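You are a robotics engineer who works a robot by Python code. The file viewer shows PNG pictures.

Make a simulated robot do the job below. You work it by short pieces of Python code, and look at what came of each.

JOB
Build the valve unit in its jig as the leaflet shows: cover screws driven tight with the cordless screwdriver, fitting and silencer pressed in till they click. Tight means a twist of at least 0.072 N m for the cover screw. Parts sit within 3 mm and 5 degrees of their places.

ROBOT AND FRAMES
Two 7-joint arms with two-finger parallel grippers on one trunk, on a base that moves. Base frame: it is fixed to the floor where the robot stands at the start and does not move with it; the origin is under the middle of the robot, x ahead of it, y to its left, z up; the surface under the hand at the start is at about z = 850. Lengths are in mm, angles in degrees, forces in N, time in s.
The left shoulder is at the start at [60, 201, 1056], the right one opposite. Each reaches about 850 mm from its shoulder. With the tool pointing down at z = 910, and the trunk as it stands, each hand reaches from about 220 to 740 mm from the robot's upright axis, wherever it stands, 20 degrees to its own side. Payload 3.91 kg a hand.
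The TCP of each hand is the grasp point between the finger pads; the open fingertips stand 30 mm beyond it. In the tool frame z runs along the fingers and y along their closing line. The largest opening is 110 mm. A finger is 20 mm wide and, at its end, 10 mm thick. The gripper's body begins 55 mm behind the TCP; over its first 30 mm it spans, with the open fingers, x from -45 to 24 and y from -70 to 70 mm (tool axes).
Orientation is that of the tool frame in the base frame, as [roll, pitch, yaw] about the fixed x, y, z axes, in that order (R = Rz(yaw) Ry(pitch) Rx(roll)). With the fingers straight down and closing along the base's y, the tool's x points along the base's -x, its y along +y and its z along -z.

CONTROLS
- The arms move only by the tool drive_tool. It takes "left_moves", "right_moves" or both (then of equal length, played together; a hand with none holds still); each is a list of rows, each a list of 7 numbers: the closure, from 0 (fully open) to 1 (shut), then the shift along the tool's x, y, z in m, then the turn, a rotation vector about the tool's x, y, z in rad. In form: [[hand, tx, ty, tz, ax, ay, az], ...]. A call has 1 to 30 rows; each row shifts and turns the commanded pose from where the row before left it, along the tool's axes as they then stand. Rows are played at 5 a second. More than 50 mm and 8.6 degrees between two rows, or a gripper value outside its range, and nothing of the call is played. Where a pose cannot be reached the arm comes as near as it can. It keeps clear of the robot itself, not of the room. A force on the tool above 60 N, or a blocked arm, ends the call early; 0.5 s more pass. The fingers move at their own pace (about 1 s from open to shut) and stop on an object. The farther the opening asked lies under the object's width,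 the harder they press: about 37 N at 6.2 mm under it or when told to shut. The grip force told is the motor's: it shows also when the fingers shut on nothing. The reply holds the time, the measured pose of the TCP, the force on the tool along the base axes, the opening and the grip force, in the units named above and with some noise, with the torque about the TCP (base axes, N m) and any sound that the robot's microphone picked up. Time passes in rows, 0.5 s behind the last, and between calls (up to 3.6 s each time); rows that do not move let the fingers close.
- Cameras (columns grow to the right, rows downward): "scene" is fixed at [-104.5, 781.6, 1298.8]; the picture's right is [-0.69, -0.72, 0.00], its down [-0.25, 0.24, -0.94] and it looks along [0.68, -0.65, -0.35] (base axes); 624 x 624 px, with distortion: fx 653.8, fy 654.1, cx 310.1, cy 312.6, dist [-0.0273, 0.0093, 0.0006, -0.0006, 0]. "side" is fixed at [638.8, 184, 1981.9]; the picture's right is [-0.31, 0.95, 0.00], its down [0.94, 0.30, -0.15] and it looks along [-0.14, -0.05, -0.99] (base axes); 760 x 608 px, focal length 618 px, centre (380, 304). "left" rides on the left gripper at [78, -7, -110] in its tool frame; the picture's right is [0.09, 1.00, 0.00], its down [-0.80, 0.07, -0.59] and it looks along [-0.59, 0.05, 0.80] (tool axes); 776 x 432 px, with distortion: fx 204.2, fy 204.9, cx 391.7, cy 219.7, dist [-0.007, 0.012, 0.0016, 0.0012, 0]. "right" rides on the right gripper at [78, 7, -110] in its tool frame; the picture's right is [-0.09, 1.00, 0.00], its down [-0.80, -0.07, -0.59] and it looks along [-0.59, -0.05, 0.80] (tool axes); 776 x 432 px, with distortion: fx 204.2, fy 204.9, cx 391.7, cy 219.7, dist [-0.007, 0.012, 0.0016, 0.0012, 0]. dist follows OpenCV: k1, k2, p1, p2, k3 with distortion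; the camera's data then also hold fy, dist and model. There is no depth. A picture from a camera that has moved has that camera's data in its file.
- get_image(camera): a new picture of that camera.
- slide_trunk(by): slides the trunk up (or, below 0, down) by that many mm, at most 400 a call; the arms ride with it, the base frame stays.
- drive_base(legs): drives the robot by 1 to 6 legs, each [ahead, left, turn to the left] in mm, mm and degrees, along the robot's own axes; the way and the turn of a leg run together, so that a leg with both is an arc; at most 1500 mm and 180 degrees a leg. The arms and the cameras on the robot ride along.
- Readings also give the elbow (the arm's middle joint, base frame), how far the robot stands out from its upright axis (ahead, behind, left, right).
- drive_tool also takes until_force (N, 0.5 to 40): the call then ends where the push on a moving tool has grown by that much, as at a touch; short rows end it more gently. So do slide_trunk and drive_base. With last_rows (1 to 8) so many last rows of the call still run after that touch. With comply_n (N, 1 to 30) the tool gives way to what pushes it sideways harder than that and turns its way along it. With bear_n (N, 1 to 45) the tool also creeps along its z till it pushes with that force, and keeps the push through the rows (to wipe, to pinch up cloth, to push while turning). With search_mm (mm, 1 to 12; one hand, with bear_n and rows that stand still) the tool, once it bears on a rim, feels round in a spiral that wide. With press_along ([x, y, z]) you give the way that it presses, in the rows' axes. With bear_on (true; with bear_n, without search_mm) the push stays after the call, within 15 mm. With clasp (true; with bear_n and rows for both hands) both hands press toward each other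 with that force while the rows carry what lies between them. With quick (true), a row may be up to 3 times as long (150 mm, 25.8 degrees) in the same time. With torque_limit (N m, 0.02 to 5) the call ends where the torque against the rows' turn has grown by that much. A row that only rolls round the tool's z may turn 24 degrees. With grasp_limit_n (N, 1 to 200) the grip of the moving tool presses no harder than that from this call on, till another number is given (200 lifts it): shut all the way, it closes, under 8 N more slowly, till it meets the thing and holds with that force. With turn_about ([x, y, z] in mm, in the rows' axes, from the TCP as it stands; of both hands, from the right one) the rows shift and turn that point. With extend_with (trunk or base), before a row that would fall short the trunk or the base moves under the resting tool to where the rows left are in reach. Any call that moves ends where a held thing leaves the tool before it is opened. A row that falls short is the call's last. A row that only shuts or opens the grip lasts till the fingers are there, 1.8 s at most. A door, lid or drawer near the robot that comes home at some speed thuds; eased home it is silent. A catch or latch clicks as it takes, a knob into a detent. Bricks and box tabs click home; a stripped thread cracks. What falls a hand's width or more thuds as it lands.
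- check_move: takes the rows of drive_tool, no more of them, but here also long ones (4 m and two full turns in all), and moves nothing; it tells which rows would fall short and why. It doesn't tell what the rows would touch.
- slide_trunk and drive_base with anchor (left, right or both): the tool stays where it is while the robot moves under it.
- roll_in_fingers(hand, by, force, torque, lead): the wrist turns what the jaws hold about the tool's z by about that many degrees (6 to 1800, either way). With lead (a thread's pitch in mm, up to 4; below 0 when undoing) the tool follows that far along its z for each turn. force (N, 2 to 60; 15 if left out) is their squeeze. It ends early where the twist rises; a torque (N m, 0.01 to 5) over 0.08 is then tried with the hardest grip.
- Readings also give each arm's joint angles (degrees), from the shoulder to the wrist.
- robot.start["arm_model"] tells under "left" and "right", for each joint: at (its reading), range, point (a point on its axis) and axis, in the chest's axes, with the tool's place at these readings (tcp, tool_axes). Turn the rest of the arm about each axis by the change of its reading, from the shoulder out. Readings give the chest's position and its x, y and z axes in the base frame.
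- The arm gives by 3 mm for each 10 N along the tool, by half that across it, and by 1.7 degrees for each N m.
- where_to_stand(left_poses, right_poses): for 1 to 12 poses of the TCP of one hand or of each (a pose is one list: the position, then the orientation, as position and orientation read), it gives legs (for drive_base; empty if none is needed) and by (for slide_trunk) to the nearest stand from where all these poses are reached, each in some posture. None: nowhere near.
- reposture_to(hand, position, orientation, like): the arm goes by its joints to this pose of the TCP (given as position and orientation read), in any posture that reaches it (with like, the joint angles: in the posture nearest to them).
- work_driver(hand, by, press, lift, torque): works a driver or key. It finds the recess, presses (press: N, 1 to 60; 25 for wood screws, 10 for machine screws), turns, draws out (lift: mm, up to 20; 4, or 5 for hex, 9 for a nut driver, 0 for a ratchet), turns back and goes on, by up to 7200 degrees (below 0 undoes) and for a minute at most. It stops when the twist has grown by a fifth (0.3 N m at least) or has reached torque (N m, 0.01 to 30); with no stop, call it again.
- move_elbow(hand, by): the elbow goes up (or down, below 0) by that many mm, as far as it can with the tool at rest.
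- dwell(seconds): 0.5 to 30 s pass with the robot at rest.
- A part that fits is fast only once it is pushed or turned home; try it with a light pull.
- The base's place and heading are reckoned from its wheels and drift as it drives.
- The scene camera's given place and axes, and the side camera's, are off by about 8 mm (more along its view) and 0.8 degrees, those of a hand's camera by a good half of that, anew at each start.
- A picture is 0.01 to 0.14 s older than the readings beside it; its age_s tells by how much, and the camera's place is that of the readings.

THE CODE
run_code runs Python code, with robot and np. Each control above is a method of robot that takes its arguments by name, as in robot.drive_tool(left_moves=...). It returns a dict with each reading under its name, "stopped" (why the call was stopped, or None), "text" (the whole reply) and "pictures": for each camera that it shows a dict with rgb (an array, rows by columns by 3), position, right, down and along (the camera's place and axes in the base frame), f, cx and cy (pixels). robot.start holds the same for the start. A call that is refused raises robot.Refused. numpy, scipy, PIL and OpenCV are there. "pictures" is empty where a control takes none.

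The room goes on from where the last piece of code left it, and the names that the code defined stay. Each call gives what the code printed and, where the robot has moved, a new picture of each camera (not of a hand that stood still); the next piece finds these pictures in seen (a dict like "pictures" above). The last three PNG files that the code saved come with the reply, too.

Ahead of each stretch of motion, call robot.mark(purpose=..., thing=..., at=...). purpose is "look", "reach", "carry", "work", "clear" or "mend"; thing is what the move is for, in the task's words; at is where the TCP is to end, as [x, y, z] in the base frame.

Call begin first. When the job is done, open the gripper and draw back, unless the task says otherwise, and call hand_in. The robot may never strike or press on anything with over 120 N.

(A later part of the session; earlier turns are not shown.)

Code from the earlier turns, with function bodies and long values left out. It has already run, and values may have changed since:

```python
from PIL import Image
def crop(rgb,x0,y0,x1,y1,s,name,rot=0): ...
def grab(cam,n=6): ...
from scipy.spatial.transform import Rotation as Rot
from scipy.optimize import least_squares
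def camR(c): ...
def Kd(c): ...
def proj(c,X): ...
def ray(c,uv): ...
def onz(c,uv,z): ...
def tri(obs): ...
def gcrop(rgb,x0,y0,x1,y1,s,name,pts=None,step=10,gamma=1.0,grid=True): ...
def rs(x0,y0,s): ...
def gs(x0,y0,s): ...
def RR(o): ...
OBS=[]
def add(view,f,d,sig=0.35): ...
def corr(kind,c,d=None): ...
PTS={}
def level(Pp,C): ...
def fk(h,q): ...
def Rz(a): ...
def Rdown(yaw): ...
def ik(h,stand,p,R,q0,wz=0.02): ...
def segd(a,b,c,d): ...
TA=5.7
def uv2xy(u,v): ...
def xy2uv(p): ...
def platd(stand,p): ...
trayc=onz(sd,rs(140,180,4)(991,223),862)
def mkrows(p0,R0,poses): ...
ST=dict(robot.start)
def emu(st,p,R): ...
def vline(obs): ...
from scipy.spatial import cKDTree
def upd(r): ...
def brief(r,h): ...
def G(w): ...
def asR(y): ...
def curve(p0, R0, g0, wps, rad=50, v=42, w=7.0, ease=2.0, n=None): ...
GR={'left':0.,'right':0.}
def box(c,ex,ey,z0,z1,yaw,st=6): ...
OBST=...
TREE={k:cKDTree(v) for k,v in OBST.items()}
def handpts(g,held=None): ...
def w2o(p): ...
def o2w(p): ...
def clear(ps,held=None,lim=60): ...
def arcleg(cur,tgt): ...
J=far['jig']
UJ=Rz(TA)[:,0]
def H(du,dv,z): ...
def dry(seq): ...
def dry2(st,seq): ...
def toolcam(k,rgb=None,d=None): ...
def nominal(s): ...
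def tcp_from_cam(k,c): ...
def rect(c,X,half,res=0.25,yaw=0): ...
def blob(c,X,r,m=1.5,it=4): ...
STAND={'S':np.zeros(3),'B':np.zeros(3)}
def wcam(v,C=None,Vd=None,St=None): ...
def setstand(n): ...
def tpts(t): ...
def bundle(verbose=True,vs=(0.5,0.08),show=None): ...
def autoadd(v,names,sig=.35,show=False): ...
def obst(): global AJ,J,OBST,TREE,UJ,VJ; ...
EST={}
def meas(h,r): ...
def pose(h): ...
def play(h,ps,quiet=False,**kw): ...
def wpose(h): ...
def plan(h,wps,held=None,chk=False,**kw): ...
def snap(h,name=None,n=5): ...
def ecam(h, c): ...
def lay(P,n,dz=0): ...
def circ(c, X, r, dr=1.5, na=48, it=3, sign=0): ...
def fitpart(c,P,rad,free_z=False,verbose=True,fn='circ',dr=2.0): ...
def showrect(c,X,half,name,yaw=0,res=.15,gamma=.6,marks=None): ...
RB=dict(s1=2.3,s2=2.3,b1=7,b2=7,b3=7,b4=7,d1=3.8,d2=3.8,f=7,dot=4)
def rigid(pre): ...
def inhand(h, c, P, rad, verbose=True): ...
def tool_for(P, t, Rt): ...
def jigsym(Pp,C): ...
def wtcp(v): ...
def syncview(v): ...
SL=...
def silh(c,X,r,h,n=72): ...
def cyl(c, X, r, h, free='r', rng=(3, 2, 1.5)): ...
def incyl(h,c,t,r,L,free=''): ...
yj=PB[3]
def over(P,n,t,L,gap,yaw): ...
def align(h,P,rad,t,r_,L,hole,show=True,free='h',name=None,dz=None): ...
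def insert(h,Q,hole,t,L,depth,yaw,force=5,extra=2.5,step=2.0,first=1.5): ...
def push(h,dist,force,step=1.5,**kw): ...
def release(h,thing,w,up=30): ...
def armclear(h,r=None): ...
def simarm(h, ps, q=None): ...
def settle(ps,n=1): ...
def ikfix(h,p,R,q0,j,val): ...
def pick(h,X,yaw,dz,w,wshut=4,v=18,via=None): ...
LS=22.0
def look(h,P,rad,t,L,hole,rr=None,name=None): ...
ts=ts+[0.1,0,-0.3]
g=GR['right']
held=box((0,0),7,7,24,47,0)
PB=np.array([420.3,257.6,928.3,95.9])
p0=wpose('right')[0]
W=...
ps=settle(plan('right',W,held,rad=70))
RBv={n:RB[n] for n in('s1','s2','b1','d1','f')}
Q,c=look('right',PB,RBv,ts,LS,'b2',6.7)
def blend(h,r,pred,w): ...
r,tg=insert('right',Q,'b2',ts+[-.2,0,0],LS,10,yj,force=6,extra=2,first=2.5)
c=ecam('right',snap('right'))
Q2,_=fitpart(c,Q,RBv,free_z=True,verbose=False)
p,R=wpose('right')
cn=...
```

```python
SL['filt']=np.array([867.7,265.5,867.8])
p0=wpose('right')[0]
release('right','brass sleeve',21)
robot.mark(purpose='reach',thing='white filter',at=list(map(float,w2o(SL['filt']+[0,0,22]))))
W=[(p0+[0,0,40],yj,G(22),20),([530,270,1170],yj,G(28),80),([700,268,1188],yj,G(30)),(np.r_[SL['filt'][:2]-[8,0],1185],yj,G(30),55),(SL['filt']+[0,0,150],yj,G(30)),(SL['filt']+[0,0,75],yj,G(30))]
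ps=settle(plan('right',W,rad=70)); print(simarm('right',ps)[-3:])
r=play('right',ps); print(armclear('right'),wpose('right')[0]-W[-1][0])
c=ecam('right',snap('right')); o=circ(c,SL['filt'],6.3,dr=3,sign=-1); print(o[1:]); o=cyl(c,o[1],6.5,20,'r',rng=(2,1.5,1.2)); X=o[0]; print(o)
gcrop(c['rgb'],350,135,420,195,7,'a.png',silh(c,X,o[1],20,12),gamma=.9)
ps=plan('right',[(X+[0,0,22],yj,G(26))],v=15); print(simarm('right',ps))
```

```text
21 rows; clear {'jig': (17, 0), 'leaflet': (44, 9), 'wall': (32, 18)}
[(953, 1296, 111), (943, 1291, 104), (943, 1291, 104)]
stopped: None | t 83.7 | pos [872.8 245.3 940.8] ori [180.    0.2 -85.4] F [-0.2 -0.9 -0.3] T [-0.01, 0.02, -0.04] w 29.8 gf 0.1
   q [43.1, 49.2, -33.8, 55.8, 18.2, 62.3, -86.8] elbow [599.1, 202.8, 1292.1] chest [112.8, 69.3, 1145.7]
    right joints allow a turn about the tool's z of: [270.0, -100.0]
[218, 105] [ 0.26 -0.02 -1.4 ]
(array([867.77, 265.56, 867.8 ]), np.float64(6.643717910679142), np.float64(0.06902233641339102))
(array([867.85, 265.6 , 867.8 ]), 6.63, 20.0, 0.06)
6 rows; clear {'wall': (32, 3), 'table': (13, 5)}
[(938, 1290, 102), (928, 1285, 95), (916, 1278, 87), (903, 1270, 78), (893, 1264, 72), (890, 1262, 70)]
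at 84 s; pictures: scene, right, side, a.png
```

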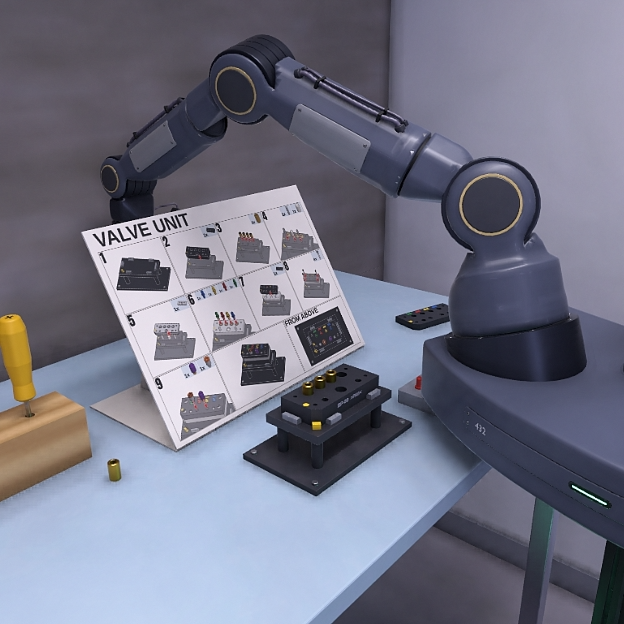

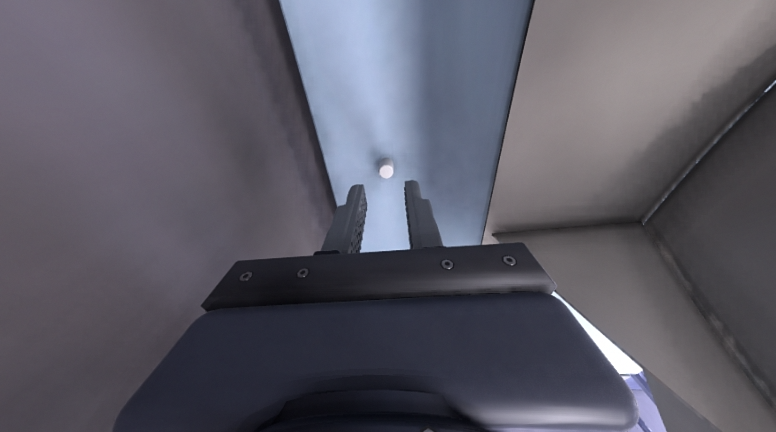

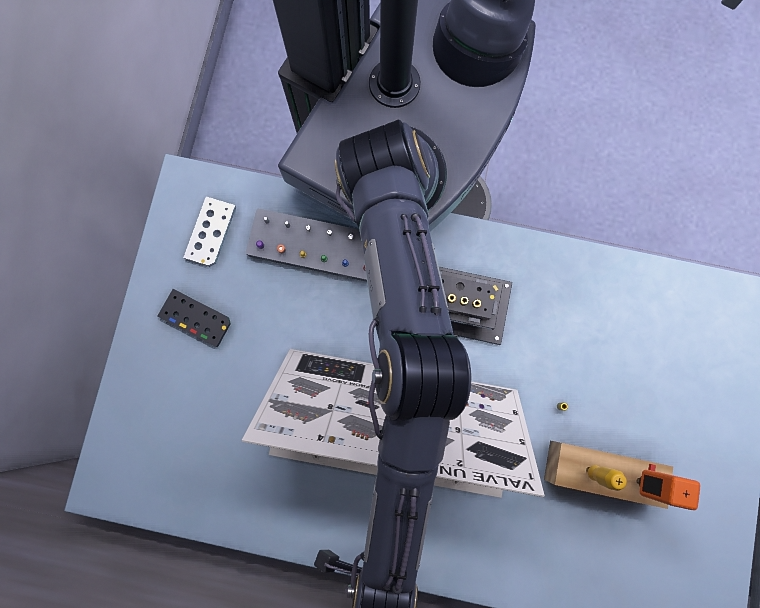

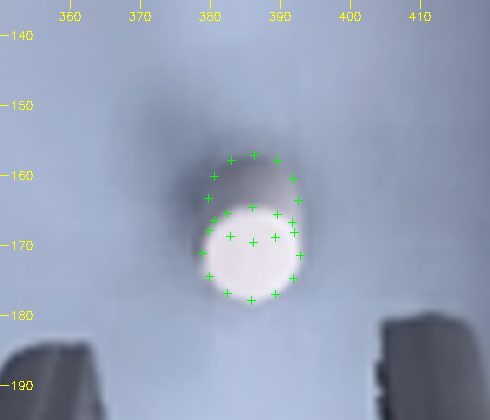

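```python
r=pick('right',X,yj,22,26,wshut=8.5,v=20); print(armclear('right'),wpose('right')[0]-X)
c=ecam('right',snap('right')); p,R=wpose('right'); z=(R.T@(X-p))[2]
o=circ(c,p+R@[0,0,z],6.5,dr=2,sign=-1); tf=R.T@(o[1]-p); print(tf,o[2:])
gcrop(c['rgb'],355,160,420,225,7,'a.png',silh(c,o[1],6.6,20,12),gamma=.8);
```

```text
5 rows; clear {'wall': (32, 1), 'table': (13, 4)}
stopped: None | t 85.9 | pos [873.3 245.9 892.9] ori [179.8   0.1 -85.4] F [-0.4 -0.9  0.8] T [0.02, 0.04, 0.01] w 12.6 gf 23.0
   q [45.2, 54.3, -32.0, 54.8, 19.1, 58.3, -87.0] elbow [609.1, 210.7, 1262.1] chest [112.8, 69.4, 1145.7]
    right joints allow a turn about the tool's z of: [270.0, -100.0]
[187, 72] [ 0.25  0.17 23.09]
[ 0.06 -0.11 23.09] (np.float64(5.87618668897004), np.float64(0.12257416018111929))
at 86 s; pictures: scene, right, side, a.png
```

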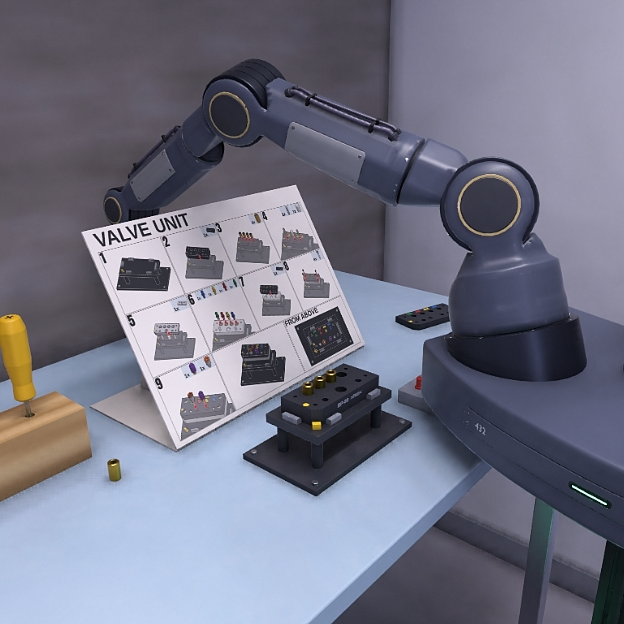

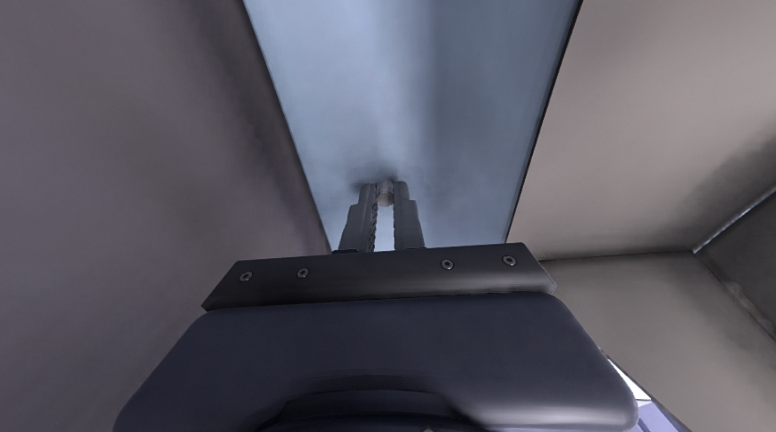

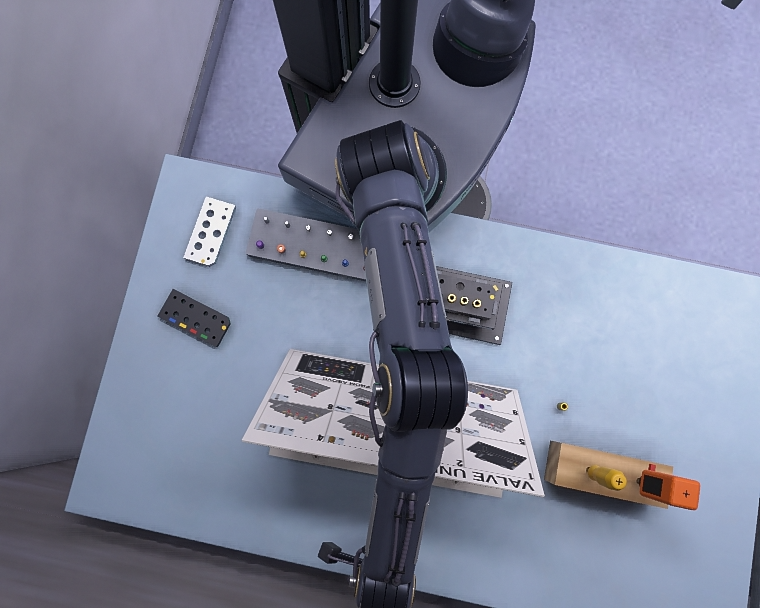

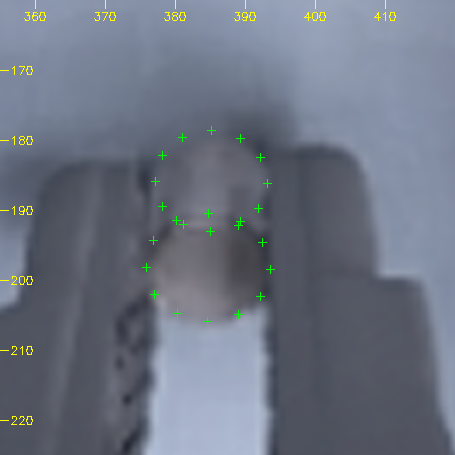

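```python
tf=np.array([0,-.3,23.1]); g=GR['right']; p0=wpose('right')[0]
robot.mark(purpose='carry',thing='white filter',at=[405.,258.,960.])
W=[(np.r_[p0[:2],1195],yj,g,55),([700,290,1200],yj,g),([430,420,1190],yj,g)]
ps=plan('right',W,box((0,0),7,7,23,44,0),rad=70); r=play('right',ps)
cur=np.r_[o2w(np.r_[ST['robot x, y, heading'][:2],0])[:2],ST['robot x, y, heading'][2]+STAND['B'][2]]; print(cur,xy2uv(cur))
m=np.r_[uv2xy(74,xy2uv(cur)[1]+10),cur[2]]; SA=np.r_[uv2xy(85,150),-15+TA-3]
l1=[float(a) for a in (Rz(-cur[2])@np.r_[m[:2]-cur[:2],0])[:2]]+[0.]; l2=arcleg(m,SA); print(l1,l2)
cl=[]
for s in np.linspace(.02,1,30):
    th=np.radians(l2[2]*s); V=np.array([[np.sin(th),-(1-np.cos(th))],[1-np.cos(th),np.sin(th)]])/th
    st=np.r_[m[:2]+Rz(m[2])[:2,:2]@V@np.array(l2[:2])*s,m[2]+l2[2]*s]; cl.append((platd(st,PTS['j_tnr']),platd(st,trayc),xy2uv(st)[0]))
print(np.min(cl,0),np.max(cl,0))
if np.min(cl,0)[0]>30:
    r=upd(robot.drive_base(legs=[l1,l2])); print(r['text'])
```

```text
20 rows; clear {'wall': (32, 6), 'table': (10, 0), 'leaflet': (44, 11)}
stopped: None | t 90.9 | pos [ 439.4  412.7 1191.8] ori [-180.     0.   -85.3] F [ 0.4 -0.6 -0.1] T [0.01, -0.04, 0.03] w 12.6 gf 23.0
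   q [-25.6, 9.6, -19.7, 96.7, -17.3, 77.0, -7.7] elbow [423.9, 104.4, 1464.8] chest [111.7, 69.3, 1144.4]
    right joints allow a turn about the tool's z of: [250.0, -170.0]
[114.2  68.1  78. ] [120.4   56.42]
[-4.576962205884801, 47.241788703092475, 0.0] [53.272451395641596, 77.0795486982953, -90.30342069480434]
[78.27 24.6  61.62] [156.68 105.51  85.  ]
clock: 95.6
left_position: [482.5, 332.9, 1263.5]
left_orientation: [-180.0, -0.1, 167.6]
left_force: [0.0, 0.3, 0.5]
left_torque: [0.01, 0.0, 0.02]
left_grip_width: 110.0
left_finger_force: 0.2
left_joint angles: [-7.0, -0.7, 3.8, 93.3, -19.6, 91.2, 11.1]
left_elbow: [192.6, 458.0, 1465.5]
right_position: [421.3, -162.1, 1192.4]
right_orientation: [-179.9, 0.0, -174.3]
right_force: [-0.3, -0.1, 0.1]
right_torque: [0.01, 0.0, -0.01]
right_grip_width: 12.6
right_finger_force: 23.2
right_joint angles: [-25.6, 9.5, -19.7, 96.7, -17.3, 77.0, -7.6]
right_elbow: [115.9, -151.5, 1466.2]
trunk travel left (down, up): [-590.0, 0.0]
robot x, y, heading: [73.9, 157.8, -12.3]
stands out: [459.0, 287.0, 385.0, 356.0]
chest position: [73.7, 158.6, 1145.6]
chest axes: [[0.9763, -0.2164, -0.0014], [0.2164, 0.9763, -0.0002], [0.0014, -0.0001, 1.0]]
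at 96 s; pictures: scene, right, left, side
```

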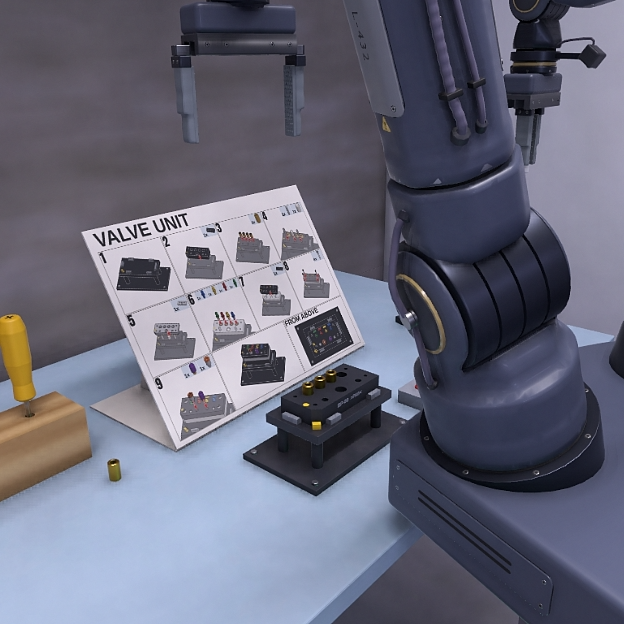

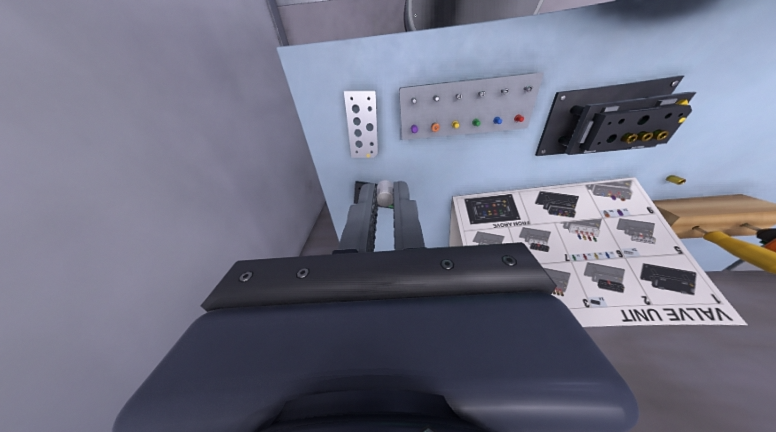

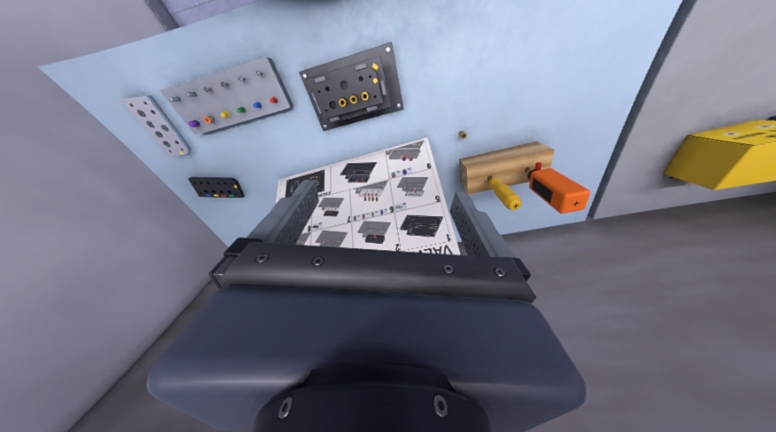

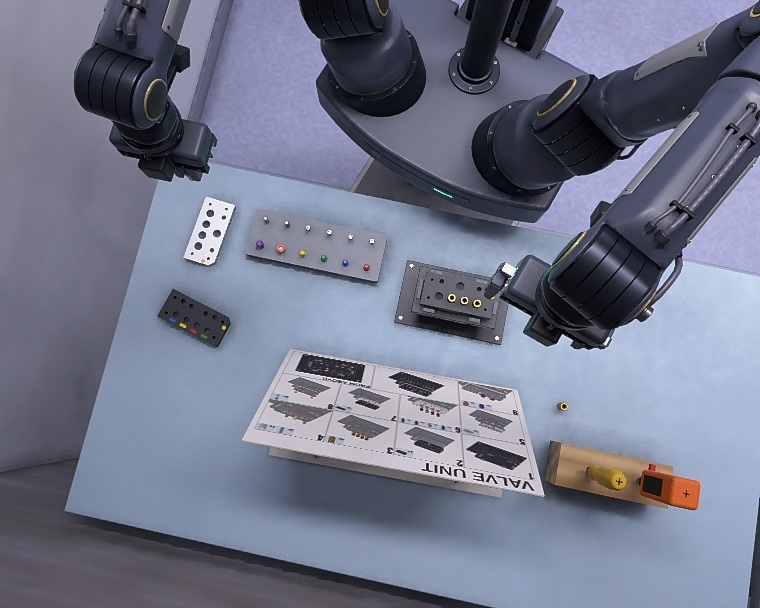

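```python
CUR='A'; STAND['A']=np.zeros(3)
snap('left','left10'); snap('right','right10')
rough={'left10':dict(j_bnr=(306,75),j_bnl=(388,49),j_bfl=(398,105),j_bfr=(325,127),drv=(577,204)),'right10':dict(p_b1=(357,107),p_b4=(359,145),p_f=(370,127),j_bnr=(563,97),j_bfr=(543,152))}
def fs(x):
    STAND['A']=x; return np.concatenate([(proj(wcam(v),[PTS[n] for n in d])-list(d.values())).ravel() for v,d in rough.items()])
s=least_squares(fs,np.zeros(3)); STAND['A']=s.x; print(s.x,s.fun.round(1))
autoadd('left10',['j_bnr','j_bnl','j_bfr','j_bfl','p_b2','p_b3','p_b4','p_f','c_dot'],show=True)
autoadd('right10',['p_b1','p_b2','p_b3','p_b4','p_f','p_d1','p_d2','j_bnr','j_bfr'],show=True)
c=wcam('left10'); o=cyl(c,PTS['sl4'],6.8,22.3,'',rng=(2,1.5,1.2)); OBS.append(('left10','sl4',proj(c,o[0])[0],.3)); print(o,PTS['sl4'])
bundle(show=['left10','right10']); setstand('A'); obst(); print(J,AJ,PTS['sl4'],PTS['drv'])
for h in('left','right'): EST[h]=meas(h,{**ST,'pictures':seen})
c=wcam('left10'); gcrop(c['rgb'],450,120,610,230,8,'a.png',proj(c,[PTS['drv'],PTS['hd'],PTS['sl4']]),gamma=.7);
```

```text
[-3.15 -1.04 -0.09] [-0.6  0.3  0.4  0.1  1.   0.3  0.4 -1.5 -1.5 -1.1 -0.7  1.5  0.2 -1.3  0.2 -0.   0.3  1.   0.7 -0.4]
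left10 [('j_bnr', [-0.2, -2.7], np.float32(3.8)), ('j_bnl', [-0.5, -1.6], np.float32(3.8)), ('j_bfr', [0.1, -2.1], np.float32(4.0)), ('j_bfl', [-1.2, -1.3], np.float32(4.0)), ('p_b2', [0.6, -2.5], np.float32(7.0)), ('p_b3', [0.5, -1.6], np.float32(7.4)), ('p_b4', [0.5, -1.6], np.float32(7.2)), ('p_f', [0.6, -1.6], np.float32(7.1)), ('c_dot', [0.8, -2.3], np.float32(4.0))]
right10 [('p_b1', [-0.1, -1.9], np.float32(7.4)), ('p_b2', [-0.2, -1.7], np.float32(7.5)), ('p_b3', [-0.3, -1.6], np.float32(7.5)), ('p_b4', [-0.1, -1.5], np.float32(7.5)), ('p_f', [-0.4, -1.8], np.float32(7.5)), ('p_d1', [-0.3, -1.9], np.float32(4.2)), ('p_d2', [-0.5, -1.6], np.float32(4.2)), ('j_bnr', [-1.3, -1.9], np.float32(3.6)), ('j_bfr', [-0.9, -2.0], np.float32(4.2))]
(array([542.27, 497.79, 870.64]), 6.8, 22.3, 0.27) [542.51 498.63 870.64]
scene [-1.41 -6.48  5.57 -0.15 -0.61  0.51] +- [1.28 1.39 1.08 0.07 0.07 0.07]
side [-2.2  -1.24  2.68  0.25  0.27 -0.16] +- [2.61 2.52 1.12 0.13 0.13 0.07]
left [ 5.16  0.06 -6.54  0.4  -0.05  0.13] +- [0.13 0.41 0.82 0.09 0.06 0.05]
right [ 3.26  0.37  1.28  0.16  0.71 -0.05] +- [0.26 0.41 0.79 0.09 0.07 0.05]
tool [  9.54  30.1   55.05  23.2  -63.02  24.67  44.89] stands {'B': array([ 2.58, -4.18,  1.61]), 'A': array([-2.78,  1.54, -0.2 ])}
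left10 rms 0.21 [-0.   -0.19  0.11  0.03 -0.01  0.  ] []
right10 rms 0.10 [-0.01  0.09  0.02 -0.02 -0.01  0.01] []
scene0 rms 0.38  [('l_br', 1.7)]
[420.18 259.14 905.83] 5.831394783585807 [542.75 498.82 870.69] [ 625.15  638.54 1073.48]
at 96 s; pictures: a.png
```

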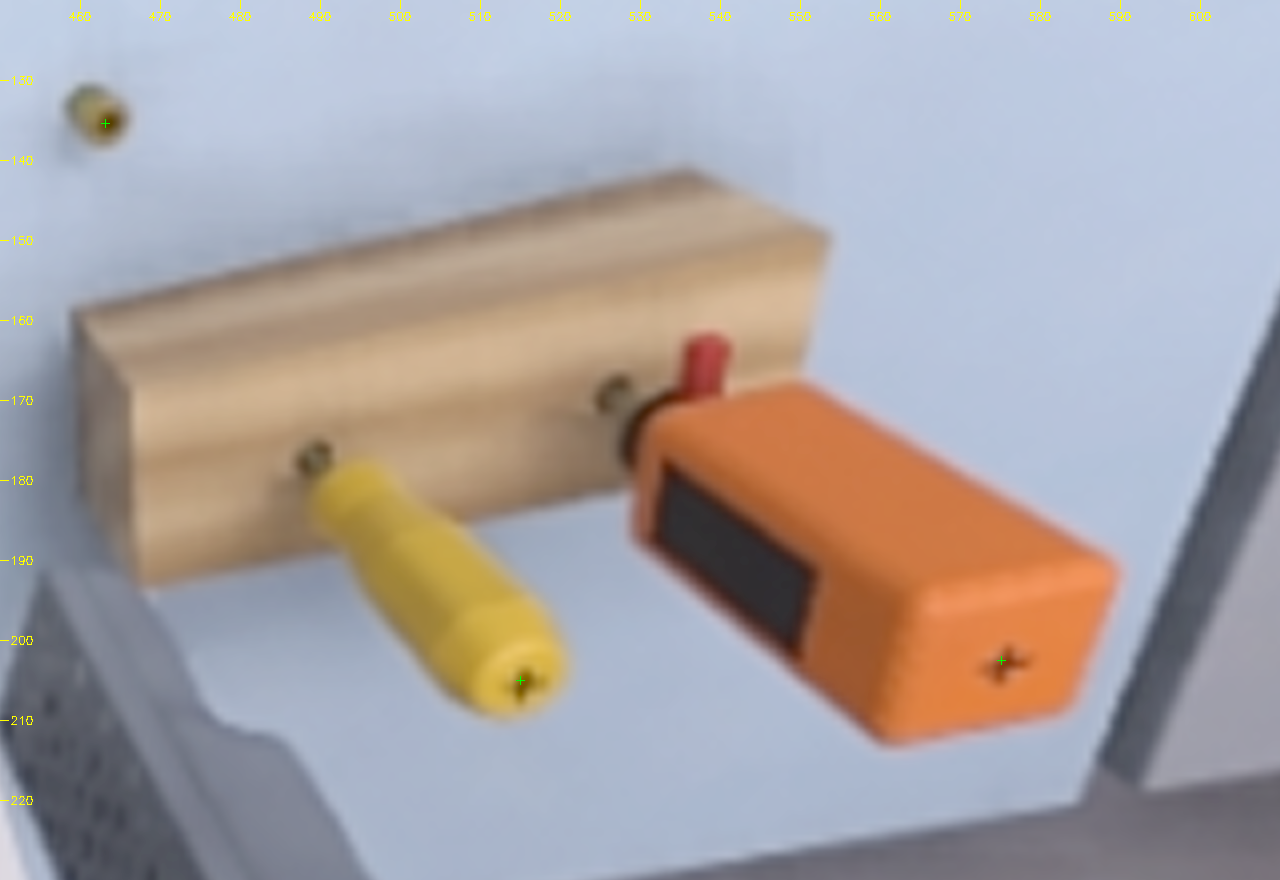

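```python
X=PTS['sl4'].copy()
for y in(-84,-60,-30,6): print(y,clear([(w2o(X+[0,0,21]),Rdown(y),G(30))],lim=80))
robot.mark(purpose='reach',thing='brass sleeve',at=list(map(float,w2o(X+[0,0,21]))))
ps=settle(plan('left',[(X+[-25,-10,200],-70,G(45)),(X+[0,0,100],-84,G(32)),(X+[0,0,55],-84,G(30))],rad=60)); r=play('left',ps)
c=ecam('left',snap('left','left11')); o=circ(c,X,3.8,dr=3,sign=1); print(o[1:]); o=cyl(c,o[1],6.8,22.3,'',rng=(2,1.5,1.2)); print(o,X); X=o[0]
gcrop(c['rgb'],350,145,420,205,7,'a.png',silh(c,X,6.8,22.3,12),gamma=.7);
```

```text
-84 {'leaflet': (34, 0), 'block': (27, 0), 'yellowdrv': (25, 0), 'drv': (50, 0), 'table': (14, 0)}
-60 {'leaflet': (45, 0), 'block': (27, 0), 'yellowdrv': (30, 0), 'drv': (67, 0), 'table': (14, 0)}
-30 {'leaflet': (33, 0), 'block': (27, 0), 'yellowdrv': (15, 0), 'drv': (70, 0), 'table': (14, 0)}
6 {'leaflet': (18, 0), 'block': (32, 0), 'yellowdrv': (41, 0), 'drv': (55, 0), 'table': (14, 0)}
14 rows; clear {'leaflet': (35, 13), 'yellowdrv': (25, 13), 'block': (32, 13), 'drv': (50, 12), 'table': (48, 13)}
stopped: None | t 99.7 | pos [542.1 500.6 926.8] ori [179.9   0.2  96. ] F [ 0.1 -0.2  0.8] T [0.02, 0.02, 0.02] w 30.2 gf 0.1
   q [25.8, 31.6, -11.6, 104.2, -18.1, 34.3, -92.6] elbow [364.9, 476.2, 1389.0] chest [74.0, 158.8, 1145.6]
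    left joints allow a turn about the tool's z of: [110.0, -330.0]
(array([544.31, 499.06, 870.69]), np.float64(3.6806339373009744), np.float64(0.08827053259120904))
(array([544.45, 499.23, 870.69]), 6.8, 22.3, 0.1) [542.75 498.82 870.69]
at 100 s; pictures: scene, left, side, a.png
```

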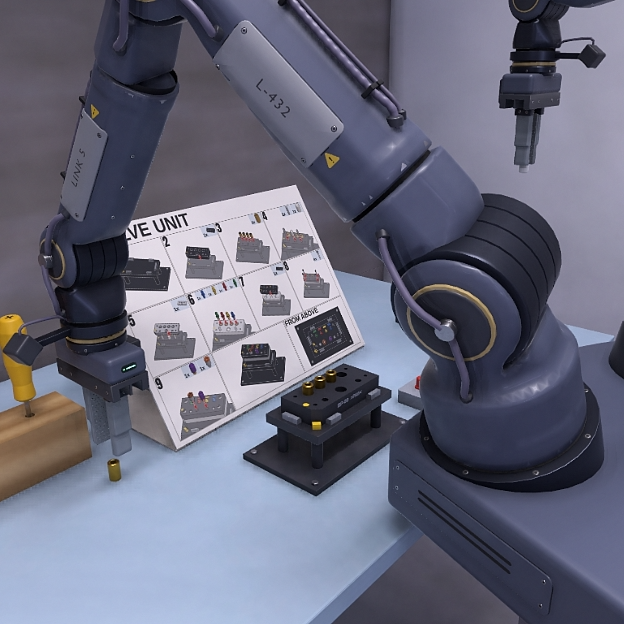

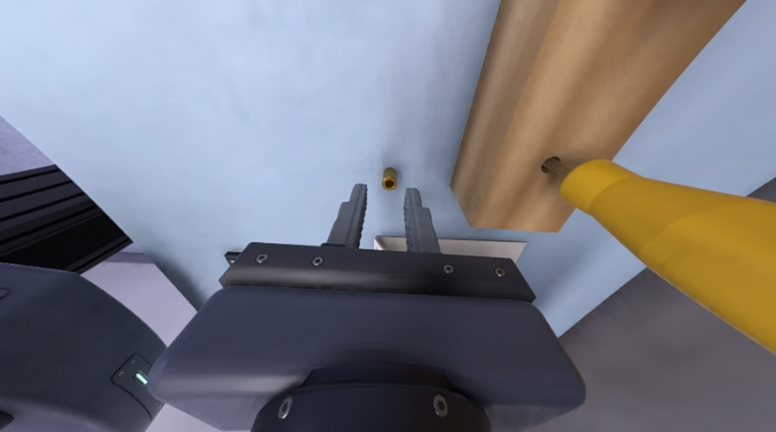

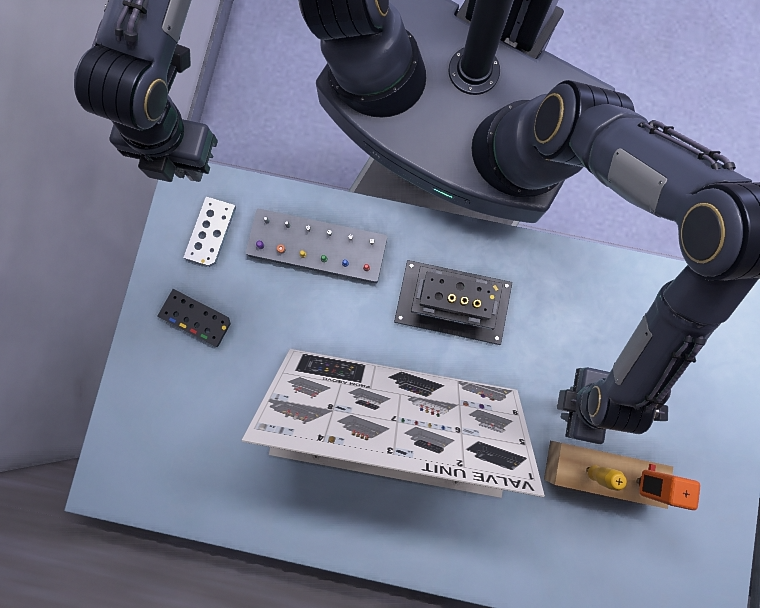

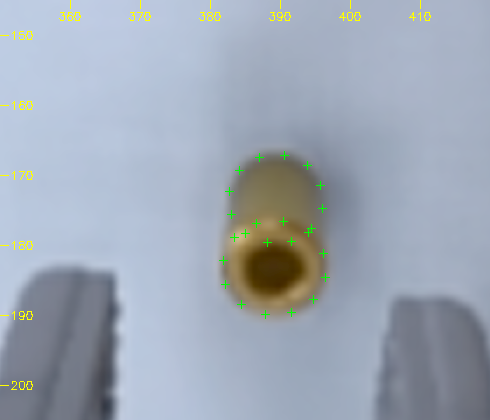

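```python
r=pick('left',X,-84,21.5,26,v=20); print(wpose('left')[0]-X)
c=ecam('left',snap('left')); p,R=wpose('left'); z=(R.T@(X-p))[2]
ts,o=incyl('left',c,np.array([0,0,z]),6.8,22.3,'h'); print(ts,o)
a=gcrop(c['rgb'],355,160,420,225,7,None,silh(c,o[0],6.8,o[2],12),gamma=.7)
if 11<r['left_grip_width']<14:
    g=GR['left']; p0=p; yl=PB[3]-180; tg=over(PB,'b1',ts,LS,7,yl)
    robot.mark(purpose='carry',thing='brass sleeve',at=list(map(float,w2o(tg-[0,0,17]))))
    W=[(p0+[-6,0,75],yl,g,40),([470,380,1005],yl,g),(tg+[0,0,28],yl,g,14),(tg,yl,g)]
    ps=settle(plan('left',W,box((0,0),7,7,21,44,0),rad=60)); r=play('left',ps); print(wpose('left')[0]-tg)
    RBl={n:RB[n] for n in('s3','s4','d2','f','dot')}
    Q,c=look('left',PB,RBl,ts,LS,'b1',6.7,name='left12')
    b=gcrop(c['rgb'],355,160,420,225,7,None,np.vstack([silh(c,wpose('left')[0]+wpose('left')[1]@ts,6.8,22,12),silh(c,lay(Q,'b1'),7,0,6)]),gamma=.6)
    Image.fromarray(np.hstack([a,b])).save('a.png')
```

```text
4 rows; clear {'leaflet': (35, 3), 'block': (27, 3), 'yellowdrv': (23, 2), 'drv': (49, 3), 'table': (15, 3)}
stopped: None | t 101.6 | pos [545.7 498.7 891.6] ori [179.9   0.2  96.3] F [ 0.3 -0.1  0.1] T [-0.02, -0.02, -0.02] w 12.7 gf 31.9
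   q [26.6, 37.1, -11.8, 102.9, -18.4, 30.0, -91.4] elbow [387.1, 476.1, 1368.0] chest [74.1, 158.8, 1145.6]
    left joints allow a turn about the tool's z of: [110.0, -330.0]
[ 0.07 -0.31 21.29]
[ 1.63 -0.22 21.29] (array([544.15, 500.49, 870.69]), 6.8, 20.8, 0.29)
12 rows; clear {'leaflet': (35, 0), 'block': (37, 0), 'yellowdrv': (24, 0), 'drv': (50, 0), 'table': (10, 0), 'jig': (21, 11)}
stopped: None | t 104.5 | pos [436.3 222.2 978.3] ori [-180.     0.1   96.4] F [-0.3  0.3 -0.3] T [0.0, 0.01, -0.04] w 12.7 gf 32.3
   q [-20.8, 28.4, -8.3, 127.1, -29.5, 32.9, -31.7] elbow [329.9, 357.3, 1445.0] chest [71.4, 158.1, 1146.4]
    left joints allow a turn about the tool's z of: [170.0, -290.0]
[ 0.19 -1.39 -0.2 ]
Traceback (most recent call last):
  File "code58", line 11, in <module>
    RBl={n:RB[n] for n in('s3','s4','d2','f','dot')}
           ~~^^^
KeyError: 's3'
at 105 s; pictures: scene, left, side
```

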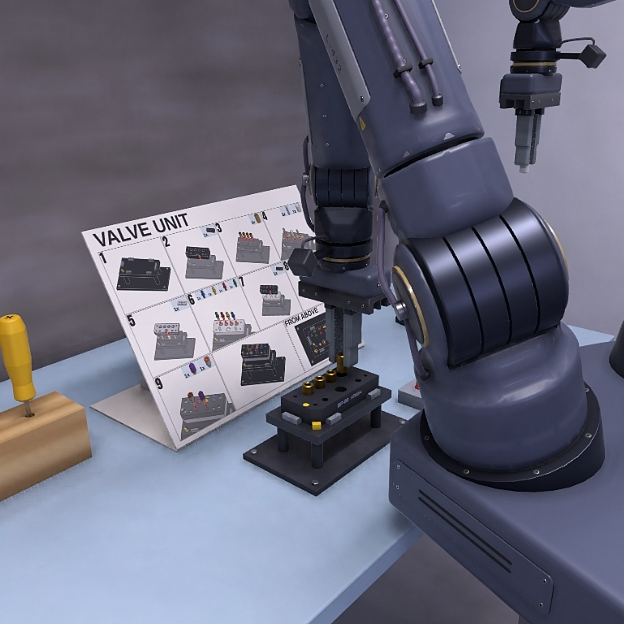

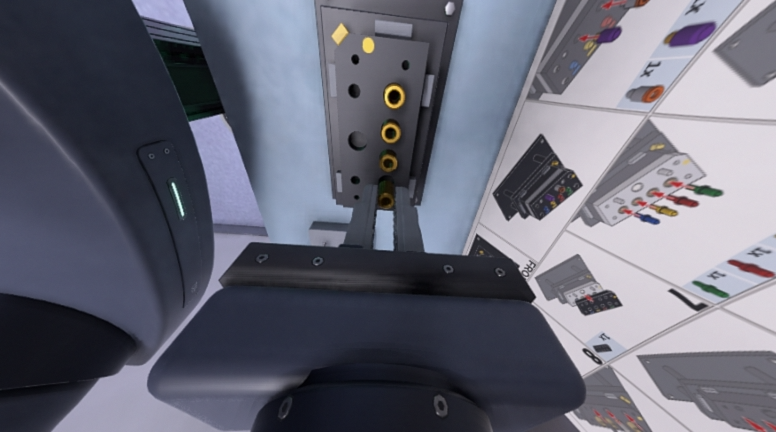

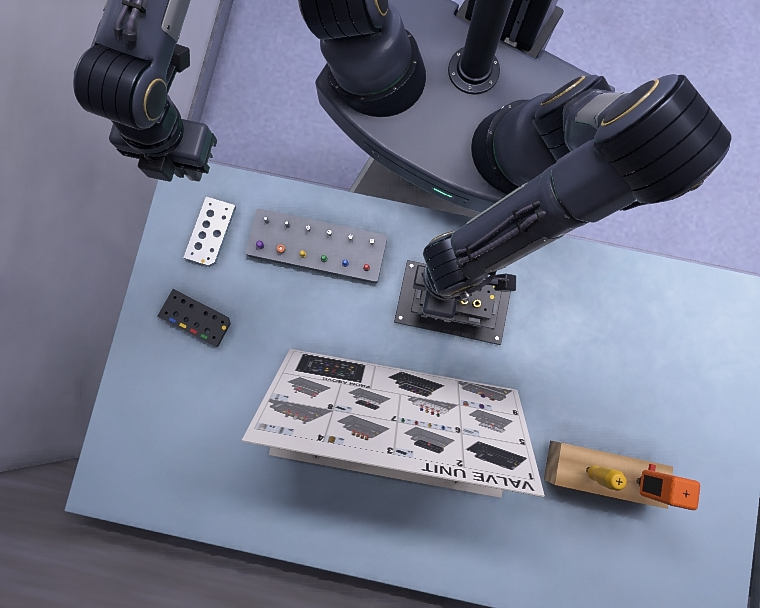

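```python
RB.update(s3=2.3,s4=2.3)
RBl={n:RB[n] for n in('s3','s4','d2','f','d1','dot')}
Q,c=look('left',PB,RBl,ts,LS,'b1',6.7,name='left12')
p,R=wpose('left'); o=circ(c,p+R@ts,3.9,sign=1); print(R.T@(o[1]-p),o[2:])
b=gcrop(c['rgb'],355,160,420,225,7,None,np.vstack([silh(c,p+R@ts,6.8,22,12)]),gamma=.5)
Image.fromarray(np.hstack([a,b])).save('a.png')
for n in('b2','b3','b4'):
    print(n,[ (z,(Rz(-Q[3])@(circ(c,lay(Q,n,z),6.7,dr=1.5,sign=-1)[1]-lay(Q,n,z)))[:2].round(1).tolist()) for z in(12,)])
```

```text
pose [420.52 258.13 929.72  95.69] | px res {'s3': (0.2, 2.3), 's4': (0.2, 2.1), 'd2': (0.3, 3.8), 'f': (0.3, 7.1), 'd1': (0.1, 3.5), 'dot': (0.2, 3.7)}
ring [ 1.52  0.36 21.29] [6.83 0.23]
to hole [-0.08  1.9  -5.38] part off [ 0.22  0.53  1.42 -0.21]
[ 0.95  0.14 21.29] (np.float64(3.500537560859016), np.float64(0.07995364309130985))
b2 [(12, [0.0, -0.4])]
b3 [(12, [-0.2, -0.1])]
b4 [(12, [-0.2, -0.3])]
at 105 s; pictures: a.png
```

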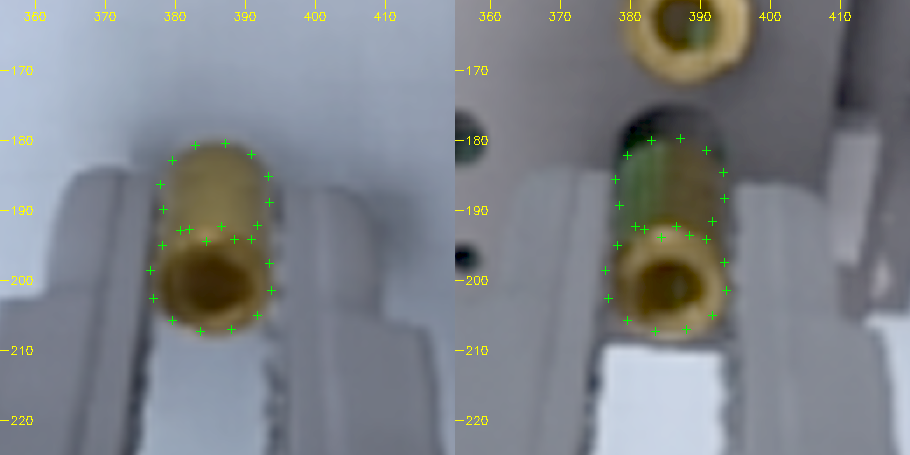

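```python
ts=np.array([1.6,.1,20.5])
r,tg=insert('left',Q,'b1',ts,LS,10,yl,force=6,extra=2,first=2.5)
c=ecam('left',snap('left')); Q2,_=fitpart(c,Q,RBl,free_z=True,verbose=False); p,R=wpose('left'); print('hole in tool',R.T@(lay(Q2,'b1')-p),ts)
```

```text
shift [-0.4   1.87] gap 6.2
stopped: stopped in row 10 (left hand): the force on the tool changed by as much as was asked; the commanded pose now lies on the row's line, as far along as the tool got | t 107.1 | pos [437.5 224.8 961.6] ori [-179.9   -0.2   96. ] F [1.5 1.2 1.6] T [0.03, -0.01, -0.01] w 12.7 gf 31.9
   q [-20.5, 31.2, -9.3, 127.5, -31.1, 29.8, -30.9] elbow [342.8, 346.7, 1440.9] chest [71.4, 158.3, 1146.4]
    left joints allow a turn about the tool's z of: [170.0, -290.0] / stopped in row 10 (left hand): the force on the tool changed by as much as was asked; the commanded pose now lies on the row's line, as far along as the tool got
depth 10.6
hole in tool [ 1.39  0.2  33.09] [ 1.6  0.1 20.5]
at 107 s; pictures: scene, left, side
```

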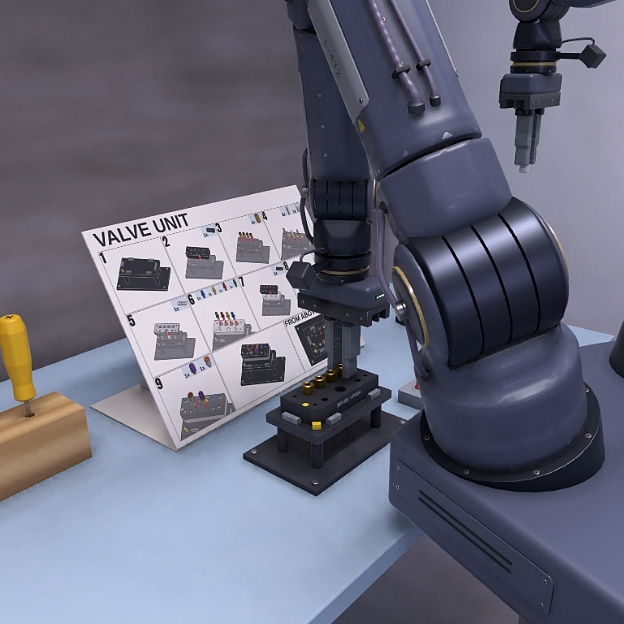

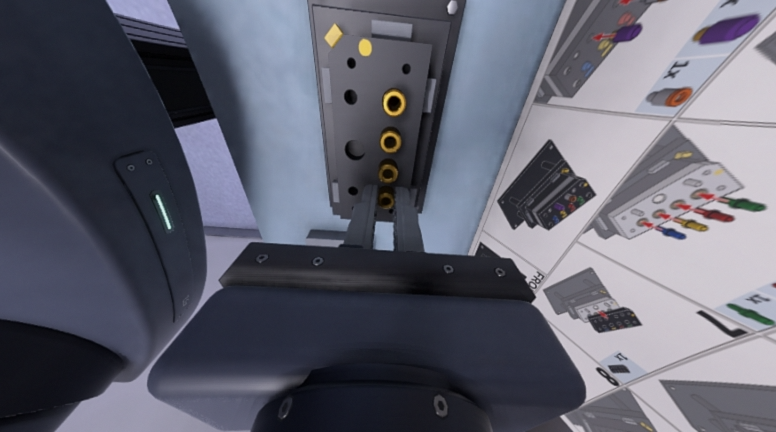

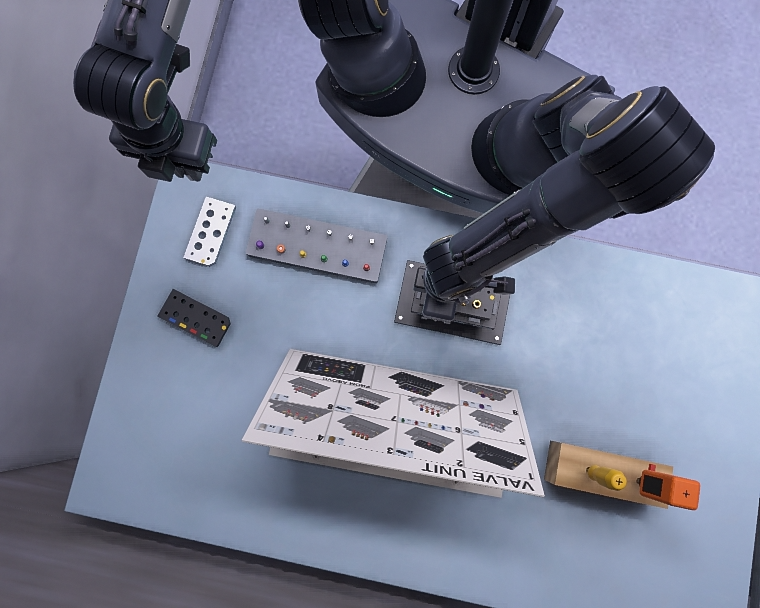

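```python
def play2(pl,pr,**kw):
    n=max(len(pl),len(pr)); pl=pl+[pl[-1]]*(n-len(pl)); pr=pr+[pr[-1]]*(n-len(pr))
    r=upd(robot.drive_tool(left_moves=mkrows(*pose('left'),pl),right_moves=mkrows(*pose('right'),pr),**kw))
    for h,ps in(('left',pl),('right',pr)): GR[h]=ps[-1][2]; blend(h,r,ps[-1],.7); brief(r,h)
    return r
OBST['jig']=np.vstack([box(J,42,75,850,914,AJ),box(J,29,62,906,928,AJ),box(lay(PB,(0,-10)),7,40,928,940,AJ)]); TREE['jig']=cKDTree(OBST['jig'])
release('left','brass sleeve',21); p0=wpose('left')[0]; D=PTS['drv']
pl=plan('left',[(p0+[0,0,45],yl,G(22),25),([450,430,1110],-45,G(50)),(D-UJ*70+[0,0,62],AJ,G(70))],rad=70)
yf=PB[3]-90; g=GR['right']; tg=over(PB,'f',tf,20,7,yf)
robot.mark(purpose='carry',thing='white filter',at=list(map(float,w2o(tg-[0,0,15]))))
pr=settle(plan('right',[([415,60,1100],yf,g),(tg+[0,-6,40],yf,g,25),(tg,yf,g)],box((0,0),7,7,23,44,0),rad=80,n=len(pl)+1))
print('hands apart',min(np.linalg.norm(pl[min(i,len(pl)-1)][0]-pr[i][0]) for i in range(len(pr))))
r=play2(pl,pr)
RBf={n:RB[n] for n in('s1','s2','s3','s4','d1','d2','dot')}
Q,c=look('right',PB,RBf,tf,20,'f',6.6)
p,R=wpose('right'); gcrop(c['rgb'],290,130,480,240,6,'a.png',np.vstack([silh(c,p+R@tf,6.6,20,12),proj(c,[lay(Q,n) for n in RBf])]),gamma=.6);
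```

```text
16 rows; clear {'jig': (3, 0), 'drv': (51, 15)}
17 rows; clear {'jig': (6, 16)}
hands apart 384.8462379986207
stopped: None | t 111.9 | pos [ 553.4  633.  1138.3] ori [-179.8    0.  -173.9] F [ 0.  -0.2 -0.2] T [0.02, 0.0, 0.01] w 72.6 gf 0.1
   q [17.4, 19.7, -34.4, 74.8, -2.0, 73.4, -30.0] elbow [310.9, 458.1, 1432.7] chest [73.1, 159.8, 1145.4]
    left joints allow a turn about the tool's z of: [150.0, -240.0] / right joints allow a turn about the tool's z of: [170.0, -250.0]
stopped: None | t 111.9 | pos [408.8 257.2 977.9] ori [-179.9    0.3 -173.8] F [-0.4  0.4 -0.1] T [0.04, -0.01, 0.06] w 12.6 gf 22.9
   q [-58.1, 57.3, -3.5, 93.7, -11.7, 46.0, 46.6] elbow [267.4, 77.2, 1399.5] chest [73.1, 159.8, 1145.4]
    left joints allow a turn about the tool's z of: [150.0, -240.0] / right joints allow a turn about the tool's z of: [170.0, -250.0]
pose [421.59 258.27 928.34  95.87] | px res {'s1': (0.1, 2.1), 's2': (0.0, 2.2), 's3': (0.2, 2.2), 's4': (0.1, 2.3), 'd1': (0.1, 3.9), 'd2': (0.1, 3.8), 'dot': (0.2, 3.9)}
ring [-1.12 -0.25 23.1 ] [6.44 0.14]
to hole [ 0.13  0.02 -6.61] part off [ 1.29  0.67  0.04 -0.03]
at 112 s; pictures: scene, right, left, side, a.png
```

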